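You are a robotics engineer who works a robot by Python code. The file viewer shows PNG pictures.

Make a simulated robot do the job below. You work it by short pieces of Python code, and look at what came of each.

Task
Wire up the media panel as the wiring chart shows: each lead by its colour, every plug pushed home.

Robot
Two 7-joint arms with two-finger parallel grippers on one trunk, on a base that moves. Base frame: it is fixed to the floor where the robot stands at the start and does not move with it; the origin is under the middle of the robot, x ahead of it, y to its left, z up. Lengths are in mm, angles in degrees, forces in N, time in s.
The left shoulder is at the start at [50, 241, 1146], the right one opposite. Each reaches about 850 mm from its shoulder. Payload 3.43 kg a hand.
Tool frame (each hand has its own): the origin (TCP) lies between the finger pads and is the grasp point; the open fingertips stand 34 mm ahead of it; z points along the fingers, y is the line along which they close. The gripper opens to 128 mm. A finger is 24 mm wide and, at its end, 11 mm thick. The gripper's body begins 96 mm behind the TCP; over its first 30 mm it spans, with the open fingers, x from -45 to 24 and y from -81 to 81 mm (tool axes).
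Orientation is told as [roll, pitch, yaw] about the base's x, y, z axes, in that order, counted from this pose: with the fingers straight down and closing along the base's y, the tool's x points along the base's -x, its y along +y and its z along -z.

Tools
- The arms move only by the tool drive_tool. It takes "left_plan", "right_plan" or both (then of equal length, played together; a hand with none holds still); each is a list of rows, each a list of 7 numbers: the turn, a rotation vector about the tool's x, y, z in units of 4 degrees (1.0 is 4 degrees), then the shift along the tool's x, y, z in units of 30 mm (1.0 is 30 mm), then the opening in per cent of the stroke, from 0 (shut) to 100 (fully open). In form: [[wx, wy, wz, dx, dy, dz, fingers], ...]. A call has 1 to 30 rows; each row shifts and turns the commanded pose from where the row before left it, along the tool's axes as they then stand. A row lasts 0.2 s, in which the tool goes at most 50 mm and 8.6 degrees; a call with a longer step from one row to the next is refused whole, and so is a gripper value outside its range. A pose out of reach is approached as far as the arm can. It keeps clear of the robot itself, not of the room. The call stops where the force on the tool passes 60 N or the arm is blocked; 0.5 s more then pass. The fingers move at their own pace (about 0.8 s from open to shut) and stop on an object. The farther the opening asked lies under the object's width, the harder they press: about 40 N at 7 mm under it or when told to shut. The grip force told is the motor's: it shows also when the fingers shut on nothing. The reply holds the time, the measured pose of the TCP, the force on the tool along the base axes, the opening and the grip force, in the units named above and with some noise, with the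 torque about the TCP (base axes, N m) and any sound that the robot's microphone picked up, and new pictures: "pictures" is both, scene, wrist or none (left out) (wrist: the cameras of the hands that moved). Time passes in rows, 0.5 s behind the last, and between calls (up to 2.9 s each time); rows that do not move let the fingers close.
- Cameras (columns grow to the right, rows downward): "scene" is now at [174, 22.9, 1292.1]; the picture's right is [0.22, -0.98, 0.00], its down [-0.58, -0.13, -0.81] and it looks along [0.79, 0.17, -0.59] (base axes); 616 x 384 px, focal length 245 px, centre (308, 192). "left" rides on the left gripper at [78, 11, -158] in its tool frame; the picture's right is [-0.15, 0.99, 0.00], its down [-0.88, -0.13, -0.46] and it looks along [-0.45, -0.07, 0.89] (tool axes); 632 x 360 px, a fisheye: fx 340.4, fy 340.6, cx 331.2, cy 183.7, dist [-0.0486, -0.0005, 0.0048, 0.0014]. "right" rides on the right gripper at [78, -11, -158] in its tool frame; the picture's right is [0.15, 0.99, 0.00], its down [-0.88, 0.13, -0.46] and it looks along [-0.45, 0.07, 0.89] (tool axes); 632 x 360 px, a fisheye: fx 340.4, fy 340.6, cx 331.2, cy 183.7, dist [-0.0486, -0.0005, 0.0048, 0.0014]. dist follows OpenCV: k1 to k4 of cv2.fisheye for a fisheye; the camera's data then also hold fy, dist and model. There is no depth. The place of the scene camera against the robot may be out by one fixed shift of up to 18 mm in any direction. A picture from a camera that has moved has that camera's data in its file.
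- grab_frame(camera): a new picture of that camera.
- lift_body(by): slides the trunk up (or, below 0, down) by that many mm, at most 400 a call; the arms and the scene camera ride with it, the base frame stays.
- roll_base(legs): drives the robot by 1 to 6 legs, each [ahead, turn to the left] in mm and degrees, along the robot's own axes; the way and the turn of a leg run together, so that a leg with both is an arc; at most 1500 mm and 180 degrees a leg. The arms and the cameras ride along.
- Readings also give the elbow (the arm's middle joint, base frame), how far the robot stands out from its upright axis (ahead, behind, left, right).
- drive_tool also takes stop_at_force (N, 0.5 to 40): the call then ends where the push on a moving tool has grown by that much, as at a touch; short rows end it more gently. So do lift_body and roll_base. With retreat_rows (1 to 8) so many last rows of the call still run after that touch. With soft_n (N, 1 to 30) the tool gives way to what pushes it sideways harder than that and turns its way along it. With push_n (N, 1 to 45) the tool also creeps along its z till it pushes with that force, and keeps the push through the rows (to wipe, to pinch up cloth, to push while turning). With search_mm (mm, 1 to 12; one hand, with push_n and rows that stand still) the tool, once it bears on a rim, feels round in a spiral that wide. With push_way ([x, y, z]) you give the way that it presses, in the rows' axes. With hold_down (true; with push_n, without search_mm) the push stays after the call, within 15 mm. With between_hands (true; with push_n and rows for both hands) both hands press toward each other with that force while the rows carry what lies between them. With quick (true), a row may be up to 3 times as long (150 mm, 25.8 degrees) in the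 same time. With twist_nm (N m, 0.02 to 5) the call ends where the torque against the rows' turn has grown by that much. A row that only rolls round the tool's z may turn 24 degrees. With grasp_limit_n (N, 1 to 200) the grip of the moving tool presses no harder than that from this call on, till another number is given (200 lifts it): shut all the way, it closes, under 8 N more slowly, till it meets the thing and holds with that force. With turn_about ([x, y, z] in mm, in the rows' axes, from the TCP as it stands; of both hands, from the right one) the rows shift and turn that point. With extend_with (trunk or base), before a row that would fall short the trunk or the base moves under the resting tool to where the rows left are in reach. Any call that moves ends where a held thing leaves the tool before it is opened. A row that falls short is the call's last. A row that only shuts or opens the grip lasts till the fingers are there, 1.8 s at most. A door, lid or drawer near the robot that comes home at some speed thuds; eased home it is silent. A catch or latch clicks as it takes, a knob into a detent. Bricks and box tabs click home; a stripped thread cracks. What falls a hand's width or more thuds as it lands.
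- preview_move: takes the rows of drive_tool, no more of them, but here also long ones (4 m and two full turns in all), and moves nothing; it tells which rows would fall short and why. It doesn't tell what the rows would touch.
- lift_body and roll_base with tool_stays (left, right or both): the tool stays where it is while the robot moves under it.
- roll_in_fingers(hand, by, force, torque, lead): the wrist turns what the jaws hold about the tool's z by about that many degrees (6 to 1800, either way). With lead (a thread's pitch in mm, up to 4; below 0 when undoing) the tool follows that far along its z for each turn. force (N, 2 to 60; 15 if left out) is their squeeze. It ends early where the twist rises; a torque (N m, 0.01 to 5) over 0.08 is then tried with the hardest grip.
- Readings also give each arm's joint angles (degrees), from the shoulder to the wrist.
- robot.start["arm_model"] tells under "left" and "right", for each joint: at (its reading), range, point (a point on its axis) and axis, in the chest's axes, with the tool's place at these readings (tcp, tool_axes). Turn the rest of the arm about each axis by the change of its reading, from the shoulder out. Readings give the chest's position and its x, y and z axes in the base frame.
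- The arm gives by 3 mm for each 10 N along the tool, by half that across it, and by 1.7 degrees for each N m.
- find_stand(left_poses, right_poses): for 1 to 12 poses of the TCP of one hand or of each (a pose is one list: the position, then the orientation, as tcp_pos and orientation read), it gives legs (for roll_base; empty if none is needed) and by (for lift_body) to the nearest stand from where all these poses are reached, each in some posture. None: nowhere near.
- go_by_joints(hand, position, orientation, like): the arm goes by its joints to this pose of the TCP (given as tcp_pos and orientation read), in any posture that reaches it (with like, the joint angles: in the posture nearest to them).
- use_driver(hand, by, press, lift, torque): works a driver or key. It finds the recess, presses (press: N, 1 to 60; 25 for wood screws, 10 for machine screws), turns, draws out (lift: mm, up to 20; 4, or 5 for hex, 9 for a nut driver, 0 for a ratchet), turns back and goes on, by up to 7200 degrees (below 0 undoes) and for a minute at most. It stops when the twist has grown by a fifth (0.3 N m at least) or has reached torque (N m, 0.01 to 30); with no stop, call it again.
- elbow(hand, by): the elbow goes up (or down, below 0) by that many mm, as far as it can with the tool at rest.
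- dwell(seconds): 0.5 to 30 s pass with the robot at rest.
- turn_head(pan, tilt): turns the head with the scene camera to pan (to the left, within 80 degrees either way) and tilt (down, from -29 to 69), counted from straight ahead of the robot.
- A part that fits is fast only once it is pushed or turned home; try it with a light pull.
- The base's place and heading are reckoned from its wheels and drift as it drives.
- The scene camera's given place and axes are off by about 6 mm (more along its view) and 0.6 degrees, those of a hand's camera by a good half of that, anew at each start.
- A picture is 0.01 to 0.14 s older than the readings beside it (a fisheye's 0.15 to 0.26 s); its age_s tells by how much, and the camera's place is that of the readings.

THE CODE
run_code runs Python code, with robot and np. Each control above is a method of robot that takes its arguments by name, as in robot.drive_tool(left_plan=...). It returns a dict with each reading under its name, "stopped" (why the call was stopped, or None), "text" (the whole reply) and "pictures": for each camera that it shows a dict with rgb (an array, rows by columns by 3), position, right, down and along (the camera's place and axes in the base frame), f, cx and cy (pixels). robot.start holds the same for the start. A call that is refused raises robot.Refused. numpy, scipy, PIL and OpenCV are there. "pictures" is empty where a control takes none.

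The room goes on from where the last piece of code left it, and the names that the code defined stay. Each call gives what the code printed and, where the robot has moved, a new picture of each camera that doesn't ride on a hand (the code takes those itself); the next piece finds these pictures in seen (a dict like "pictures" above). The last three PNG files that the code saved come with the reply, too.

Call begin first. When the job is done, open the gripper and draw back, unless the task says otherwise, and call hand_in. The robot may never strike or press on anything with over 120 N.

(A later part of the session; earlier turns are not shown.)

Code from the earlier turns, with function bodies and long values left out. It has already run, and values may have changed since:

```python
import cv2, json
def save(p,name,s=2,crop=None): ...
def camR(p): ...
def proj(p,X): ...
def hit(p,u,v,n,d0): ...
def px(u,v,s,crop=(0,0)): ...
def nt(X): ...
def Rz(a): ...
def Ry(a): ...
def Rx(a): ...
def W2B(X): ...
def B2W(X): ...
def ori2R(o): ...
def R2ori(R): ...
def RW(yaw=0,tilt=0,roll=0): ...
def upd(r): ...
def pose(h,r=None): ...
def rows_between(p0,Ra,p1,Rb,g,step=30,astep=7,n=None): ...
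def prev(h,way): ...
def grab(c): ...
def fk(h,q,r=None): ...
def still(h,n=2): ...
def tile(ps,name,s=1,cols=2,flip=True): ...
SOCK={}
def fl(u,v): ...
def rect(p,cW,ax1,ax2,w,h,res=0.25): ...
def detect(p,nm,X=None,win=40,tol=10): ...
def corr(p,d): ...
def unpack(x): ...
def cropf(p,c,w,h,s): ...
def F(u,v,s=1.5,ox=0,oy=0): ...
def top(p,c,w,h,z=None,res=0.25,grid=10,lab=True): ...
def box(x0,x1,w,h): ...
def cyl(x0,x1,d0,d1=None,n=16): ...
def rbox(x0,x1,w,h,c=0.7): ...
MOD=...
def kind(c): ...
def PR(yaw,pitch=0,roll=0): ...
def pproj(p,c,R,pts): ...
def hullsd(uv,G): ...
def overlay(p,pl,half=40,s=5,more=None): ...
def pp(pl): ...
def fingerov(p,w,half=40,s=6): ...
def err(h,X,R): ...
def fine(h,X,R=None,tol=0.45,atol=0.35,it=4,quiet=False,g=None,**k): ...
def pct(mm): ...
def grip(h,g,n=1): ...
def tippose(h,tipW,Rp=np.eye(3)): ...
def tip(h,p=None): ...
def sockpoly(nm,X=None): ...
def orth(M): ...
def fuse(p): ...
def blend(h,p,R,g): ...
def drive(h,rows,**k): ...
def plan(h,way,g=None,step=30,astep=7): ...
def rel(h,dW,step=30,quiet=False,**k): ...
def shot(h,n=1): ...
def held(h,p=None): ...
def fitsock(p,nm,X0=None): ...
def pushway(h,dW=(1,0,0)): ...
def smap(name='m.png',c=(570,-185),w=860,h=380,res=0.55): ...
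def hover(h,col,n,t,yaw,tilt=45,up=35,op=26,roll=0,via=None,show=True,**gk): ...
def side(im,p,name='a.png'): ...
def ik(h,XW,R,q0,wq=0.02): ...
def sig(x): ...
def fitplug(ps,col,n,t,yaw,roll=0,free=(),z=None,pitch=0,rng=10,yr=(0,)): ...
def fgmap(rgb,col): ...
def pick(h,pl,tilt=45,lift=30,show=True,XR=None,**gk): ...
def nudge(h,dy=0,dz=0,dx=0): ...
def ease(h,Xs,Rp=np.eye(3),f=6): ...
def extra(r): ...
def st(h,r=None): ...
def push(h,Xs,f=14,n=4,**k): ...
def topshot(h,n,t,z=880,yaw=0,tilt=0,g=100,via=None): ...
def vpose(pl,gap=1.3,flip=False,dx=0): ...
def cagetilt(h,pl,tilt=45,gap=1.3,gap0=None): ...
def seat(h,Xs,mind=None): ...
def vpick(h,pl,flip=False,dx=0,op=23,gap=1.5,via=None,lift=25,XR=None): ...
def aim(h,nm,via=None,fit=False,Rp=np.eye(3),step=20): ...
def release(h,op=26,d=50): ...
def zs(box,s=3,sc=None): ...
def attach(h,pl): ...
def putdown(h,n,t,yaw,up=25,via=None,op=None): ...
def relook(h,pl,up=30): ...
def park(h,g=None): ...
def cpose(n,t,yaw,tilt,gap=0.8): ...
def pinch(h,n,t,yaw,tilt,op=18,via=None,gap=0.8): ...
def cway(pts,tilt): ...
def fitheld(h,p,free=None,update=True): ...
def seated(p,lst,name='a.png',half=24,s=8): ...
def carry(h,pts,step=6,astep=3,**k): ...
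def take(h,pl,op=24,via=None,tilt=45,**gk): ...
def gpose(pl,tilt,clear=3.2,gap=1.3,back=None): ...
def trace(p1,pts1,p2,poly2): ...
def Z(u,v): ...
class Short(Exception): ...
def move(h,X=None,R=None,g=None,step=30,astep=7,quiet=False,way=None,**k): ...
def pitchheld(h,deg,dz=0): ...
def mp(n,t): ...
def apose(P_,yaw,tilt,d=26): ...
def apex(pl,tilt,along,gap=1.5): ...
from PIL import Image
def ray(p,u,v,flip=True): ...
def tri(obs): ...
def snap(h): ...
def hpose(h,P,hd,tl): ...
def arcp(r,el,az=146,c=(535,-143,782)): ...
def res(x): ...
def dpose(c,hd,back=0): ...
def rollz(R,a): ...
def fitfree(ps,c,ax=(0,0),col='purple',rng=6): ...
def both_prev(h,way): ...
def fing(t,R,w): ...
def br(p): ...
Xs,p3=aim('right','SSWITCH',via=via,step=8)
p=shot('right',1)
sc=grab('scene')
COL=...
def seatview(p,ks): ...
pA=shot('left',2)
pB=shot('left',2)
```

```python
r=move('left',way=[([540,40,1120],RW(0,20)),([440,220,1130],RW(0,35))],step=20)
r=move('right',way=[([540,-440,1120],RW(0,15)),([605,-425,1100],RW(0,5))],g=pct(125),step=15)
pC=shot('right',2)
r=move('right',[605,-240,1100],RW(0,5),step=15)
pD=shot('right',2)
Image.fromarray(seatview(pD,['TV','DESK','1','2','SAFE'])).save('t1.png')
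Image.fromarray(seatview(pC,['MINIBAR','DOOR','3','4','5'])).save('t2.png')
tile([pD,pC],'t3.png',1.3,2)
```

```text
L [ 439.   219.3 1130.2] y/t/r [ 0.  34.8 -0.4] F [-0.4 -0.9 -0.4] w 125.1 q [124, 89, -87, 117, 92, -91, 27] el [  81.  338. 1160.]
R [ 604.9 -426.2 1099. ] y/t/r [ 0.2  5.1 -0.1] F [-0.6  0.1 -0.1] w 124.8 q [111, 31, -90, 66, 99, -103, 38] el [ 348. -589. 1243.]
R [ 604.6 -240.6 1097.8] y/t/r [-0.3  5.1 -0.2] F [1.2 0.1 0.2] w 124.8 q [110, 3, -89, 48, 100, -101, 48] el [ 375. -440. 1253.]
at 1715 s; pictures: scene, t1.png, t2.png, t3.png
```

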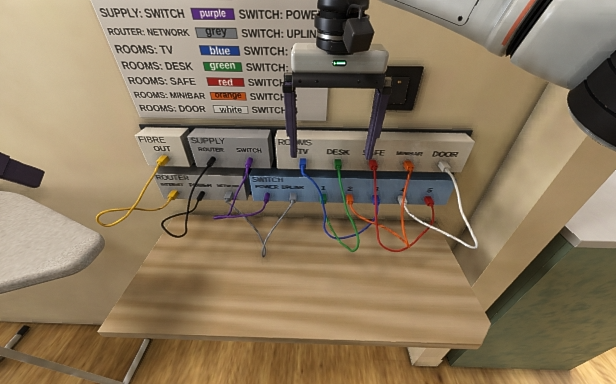

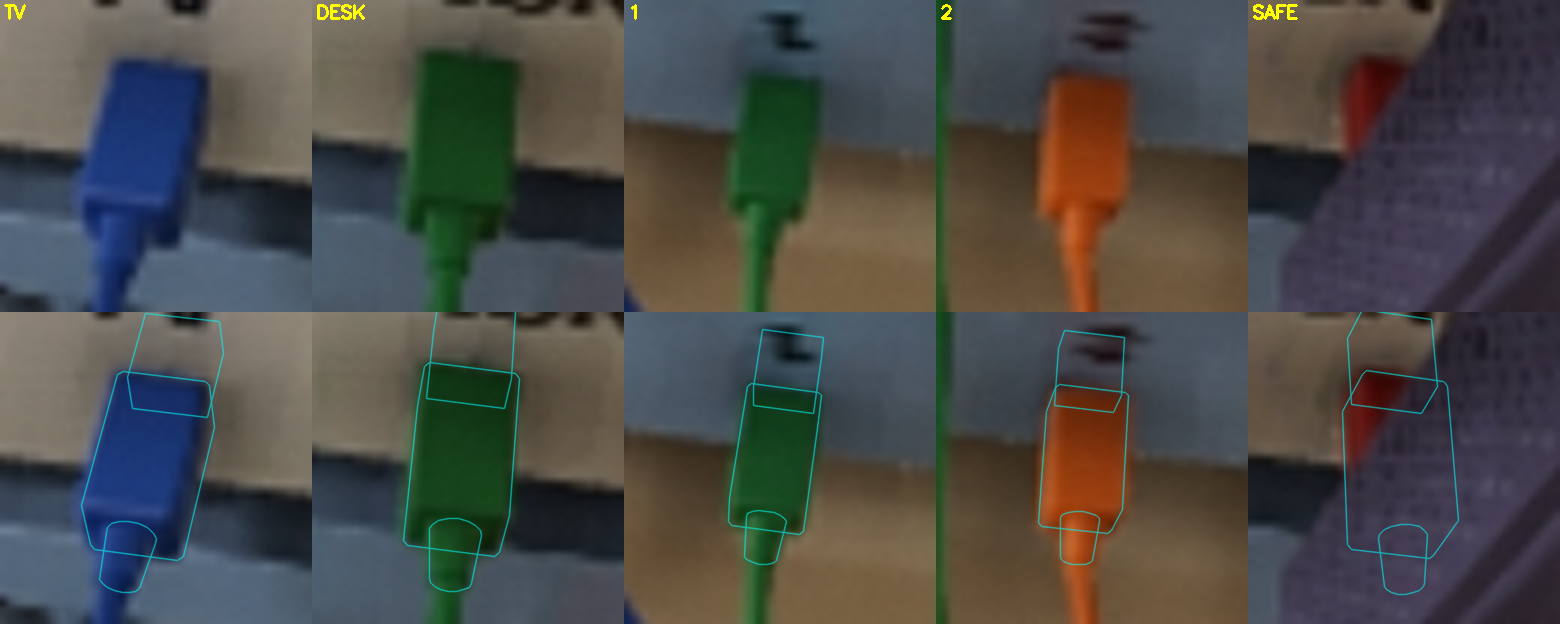

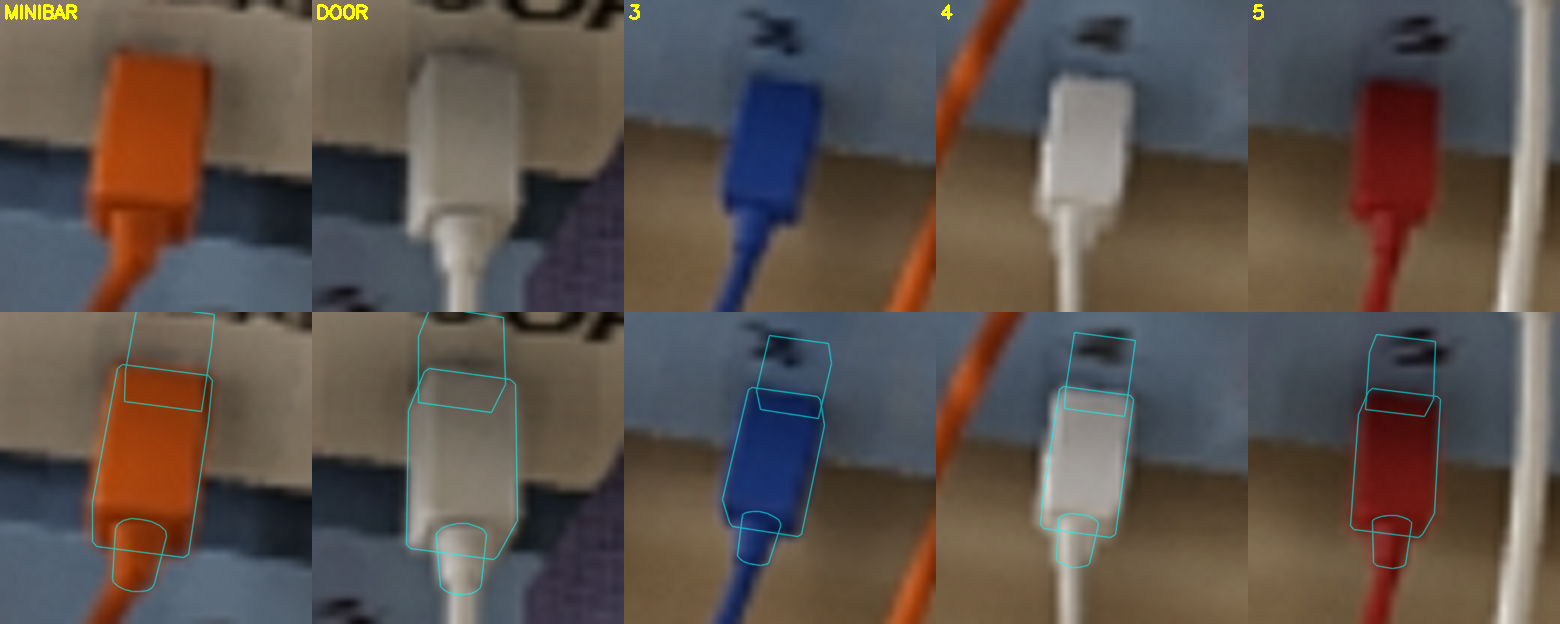

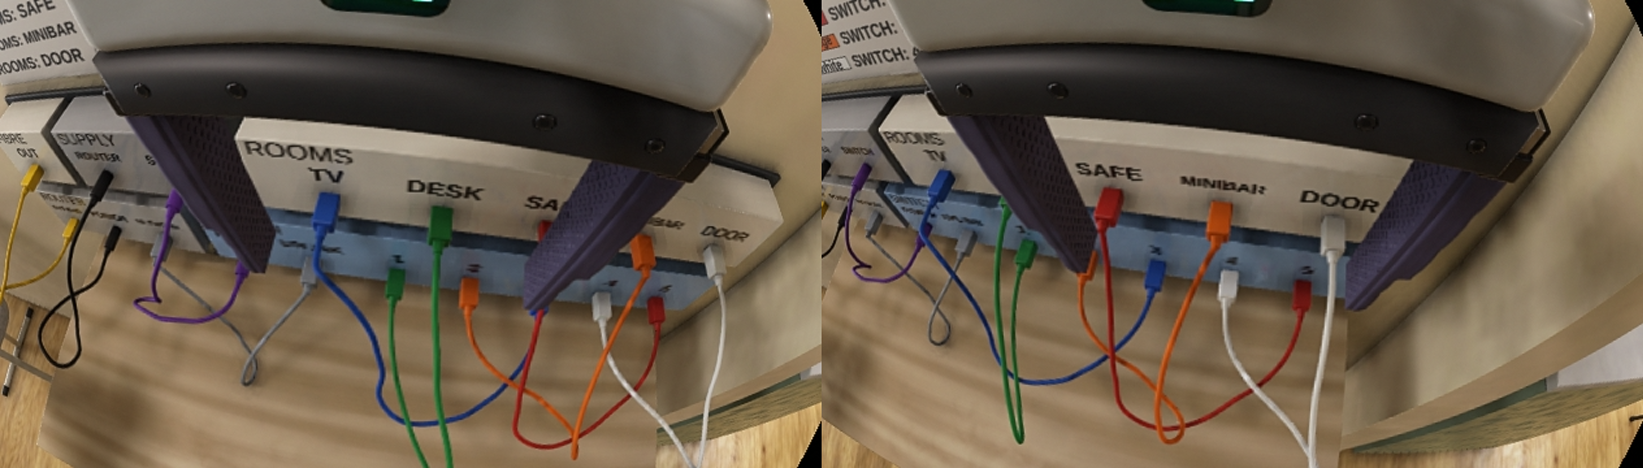

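```python
Image.fromarray(seatview(pC,['SAFE','TV'])).save('t1.png')
r=move('right',way=[([520,-380,1120],RW(0,20)),([440,-570,1130],RW(0,35))],step=20)
upd(robot.dwell(seconds=5))
r=robot.turn_head(pan=0,tilt=20); upd(r); sc=r['pictures']['scene']
Image.fromarray(cv2.resize(sc['rgb'][:,60:540],None,fx=3,fy=3,interpolation=cv2.INTER_CUBIC)).save('t2.png'); st('left'); st('right')
```

```text
R [ 440.8 -570.1 1129.8] y/t/r [ 0.  35.1  0.2] F [-0.   0.4 -0.2] w 124.8 q [119, 86, -80, 128, 92, -94, 44] el [ 130. -763. 1172.]
L [ 440.   220.1 1131.2] y/t/r [ 0.  34.5 -0.4] F [-0.6 -0.3 -0.1] w 125.1 q [124, 89, -87, 117, 92, -91, 27] el [  83.  336. 1162.]
R [ 440.7 -570.  1129.7] y/t/r [-0.2 35.   0.2] F [-0.4  0.1  1.3] w 124.8 q [119, 86, -80, 128, 92, -94, 44] el [ 130. -759. 1172.]
at 1726 s; pictures: scene, t1.png, t2.png
```

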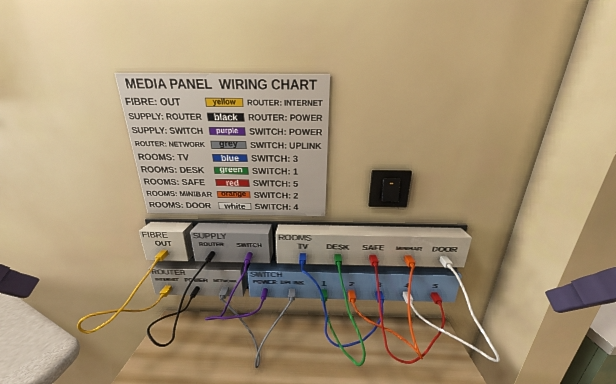

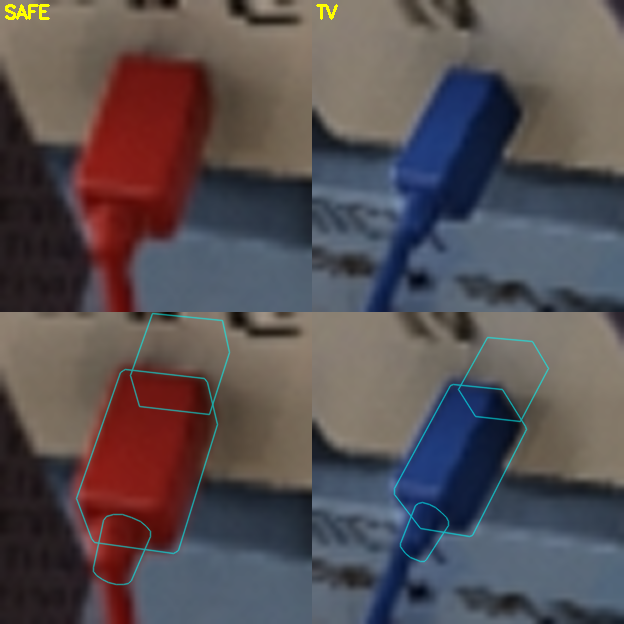

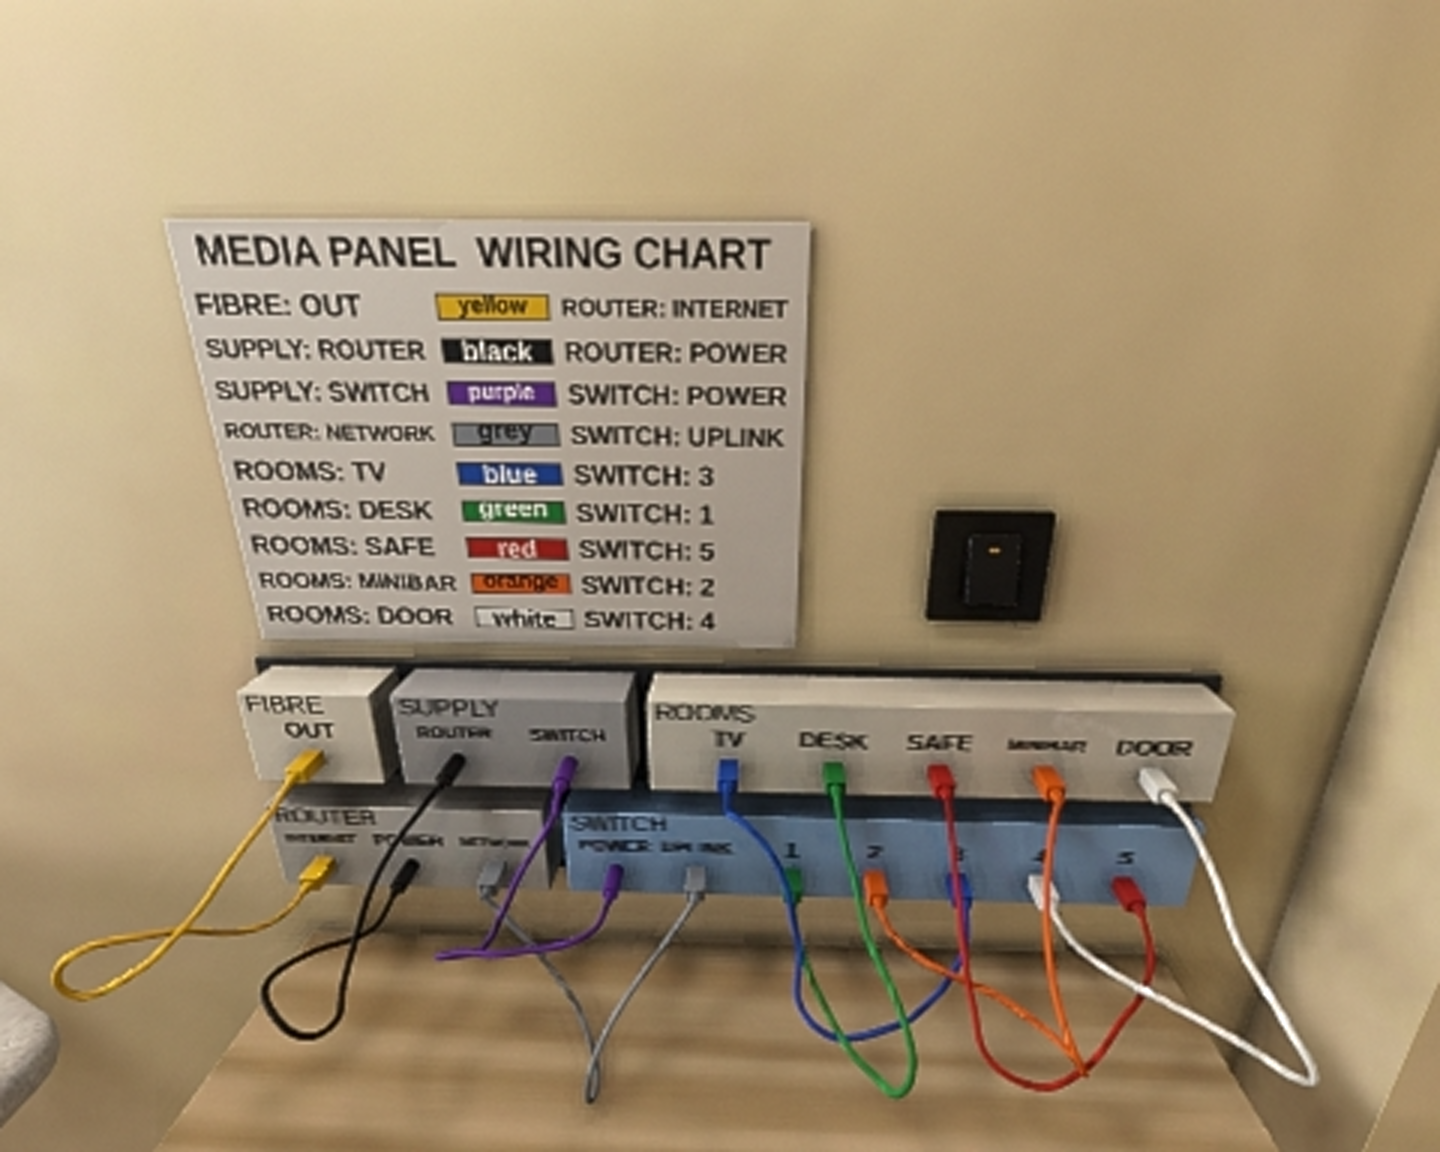

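Request:
hand_in()

```text
Handed in.
```

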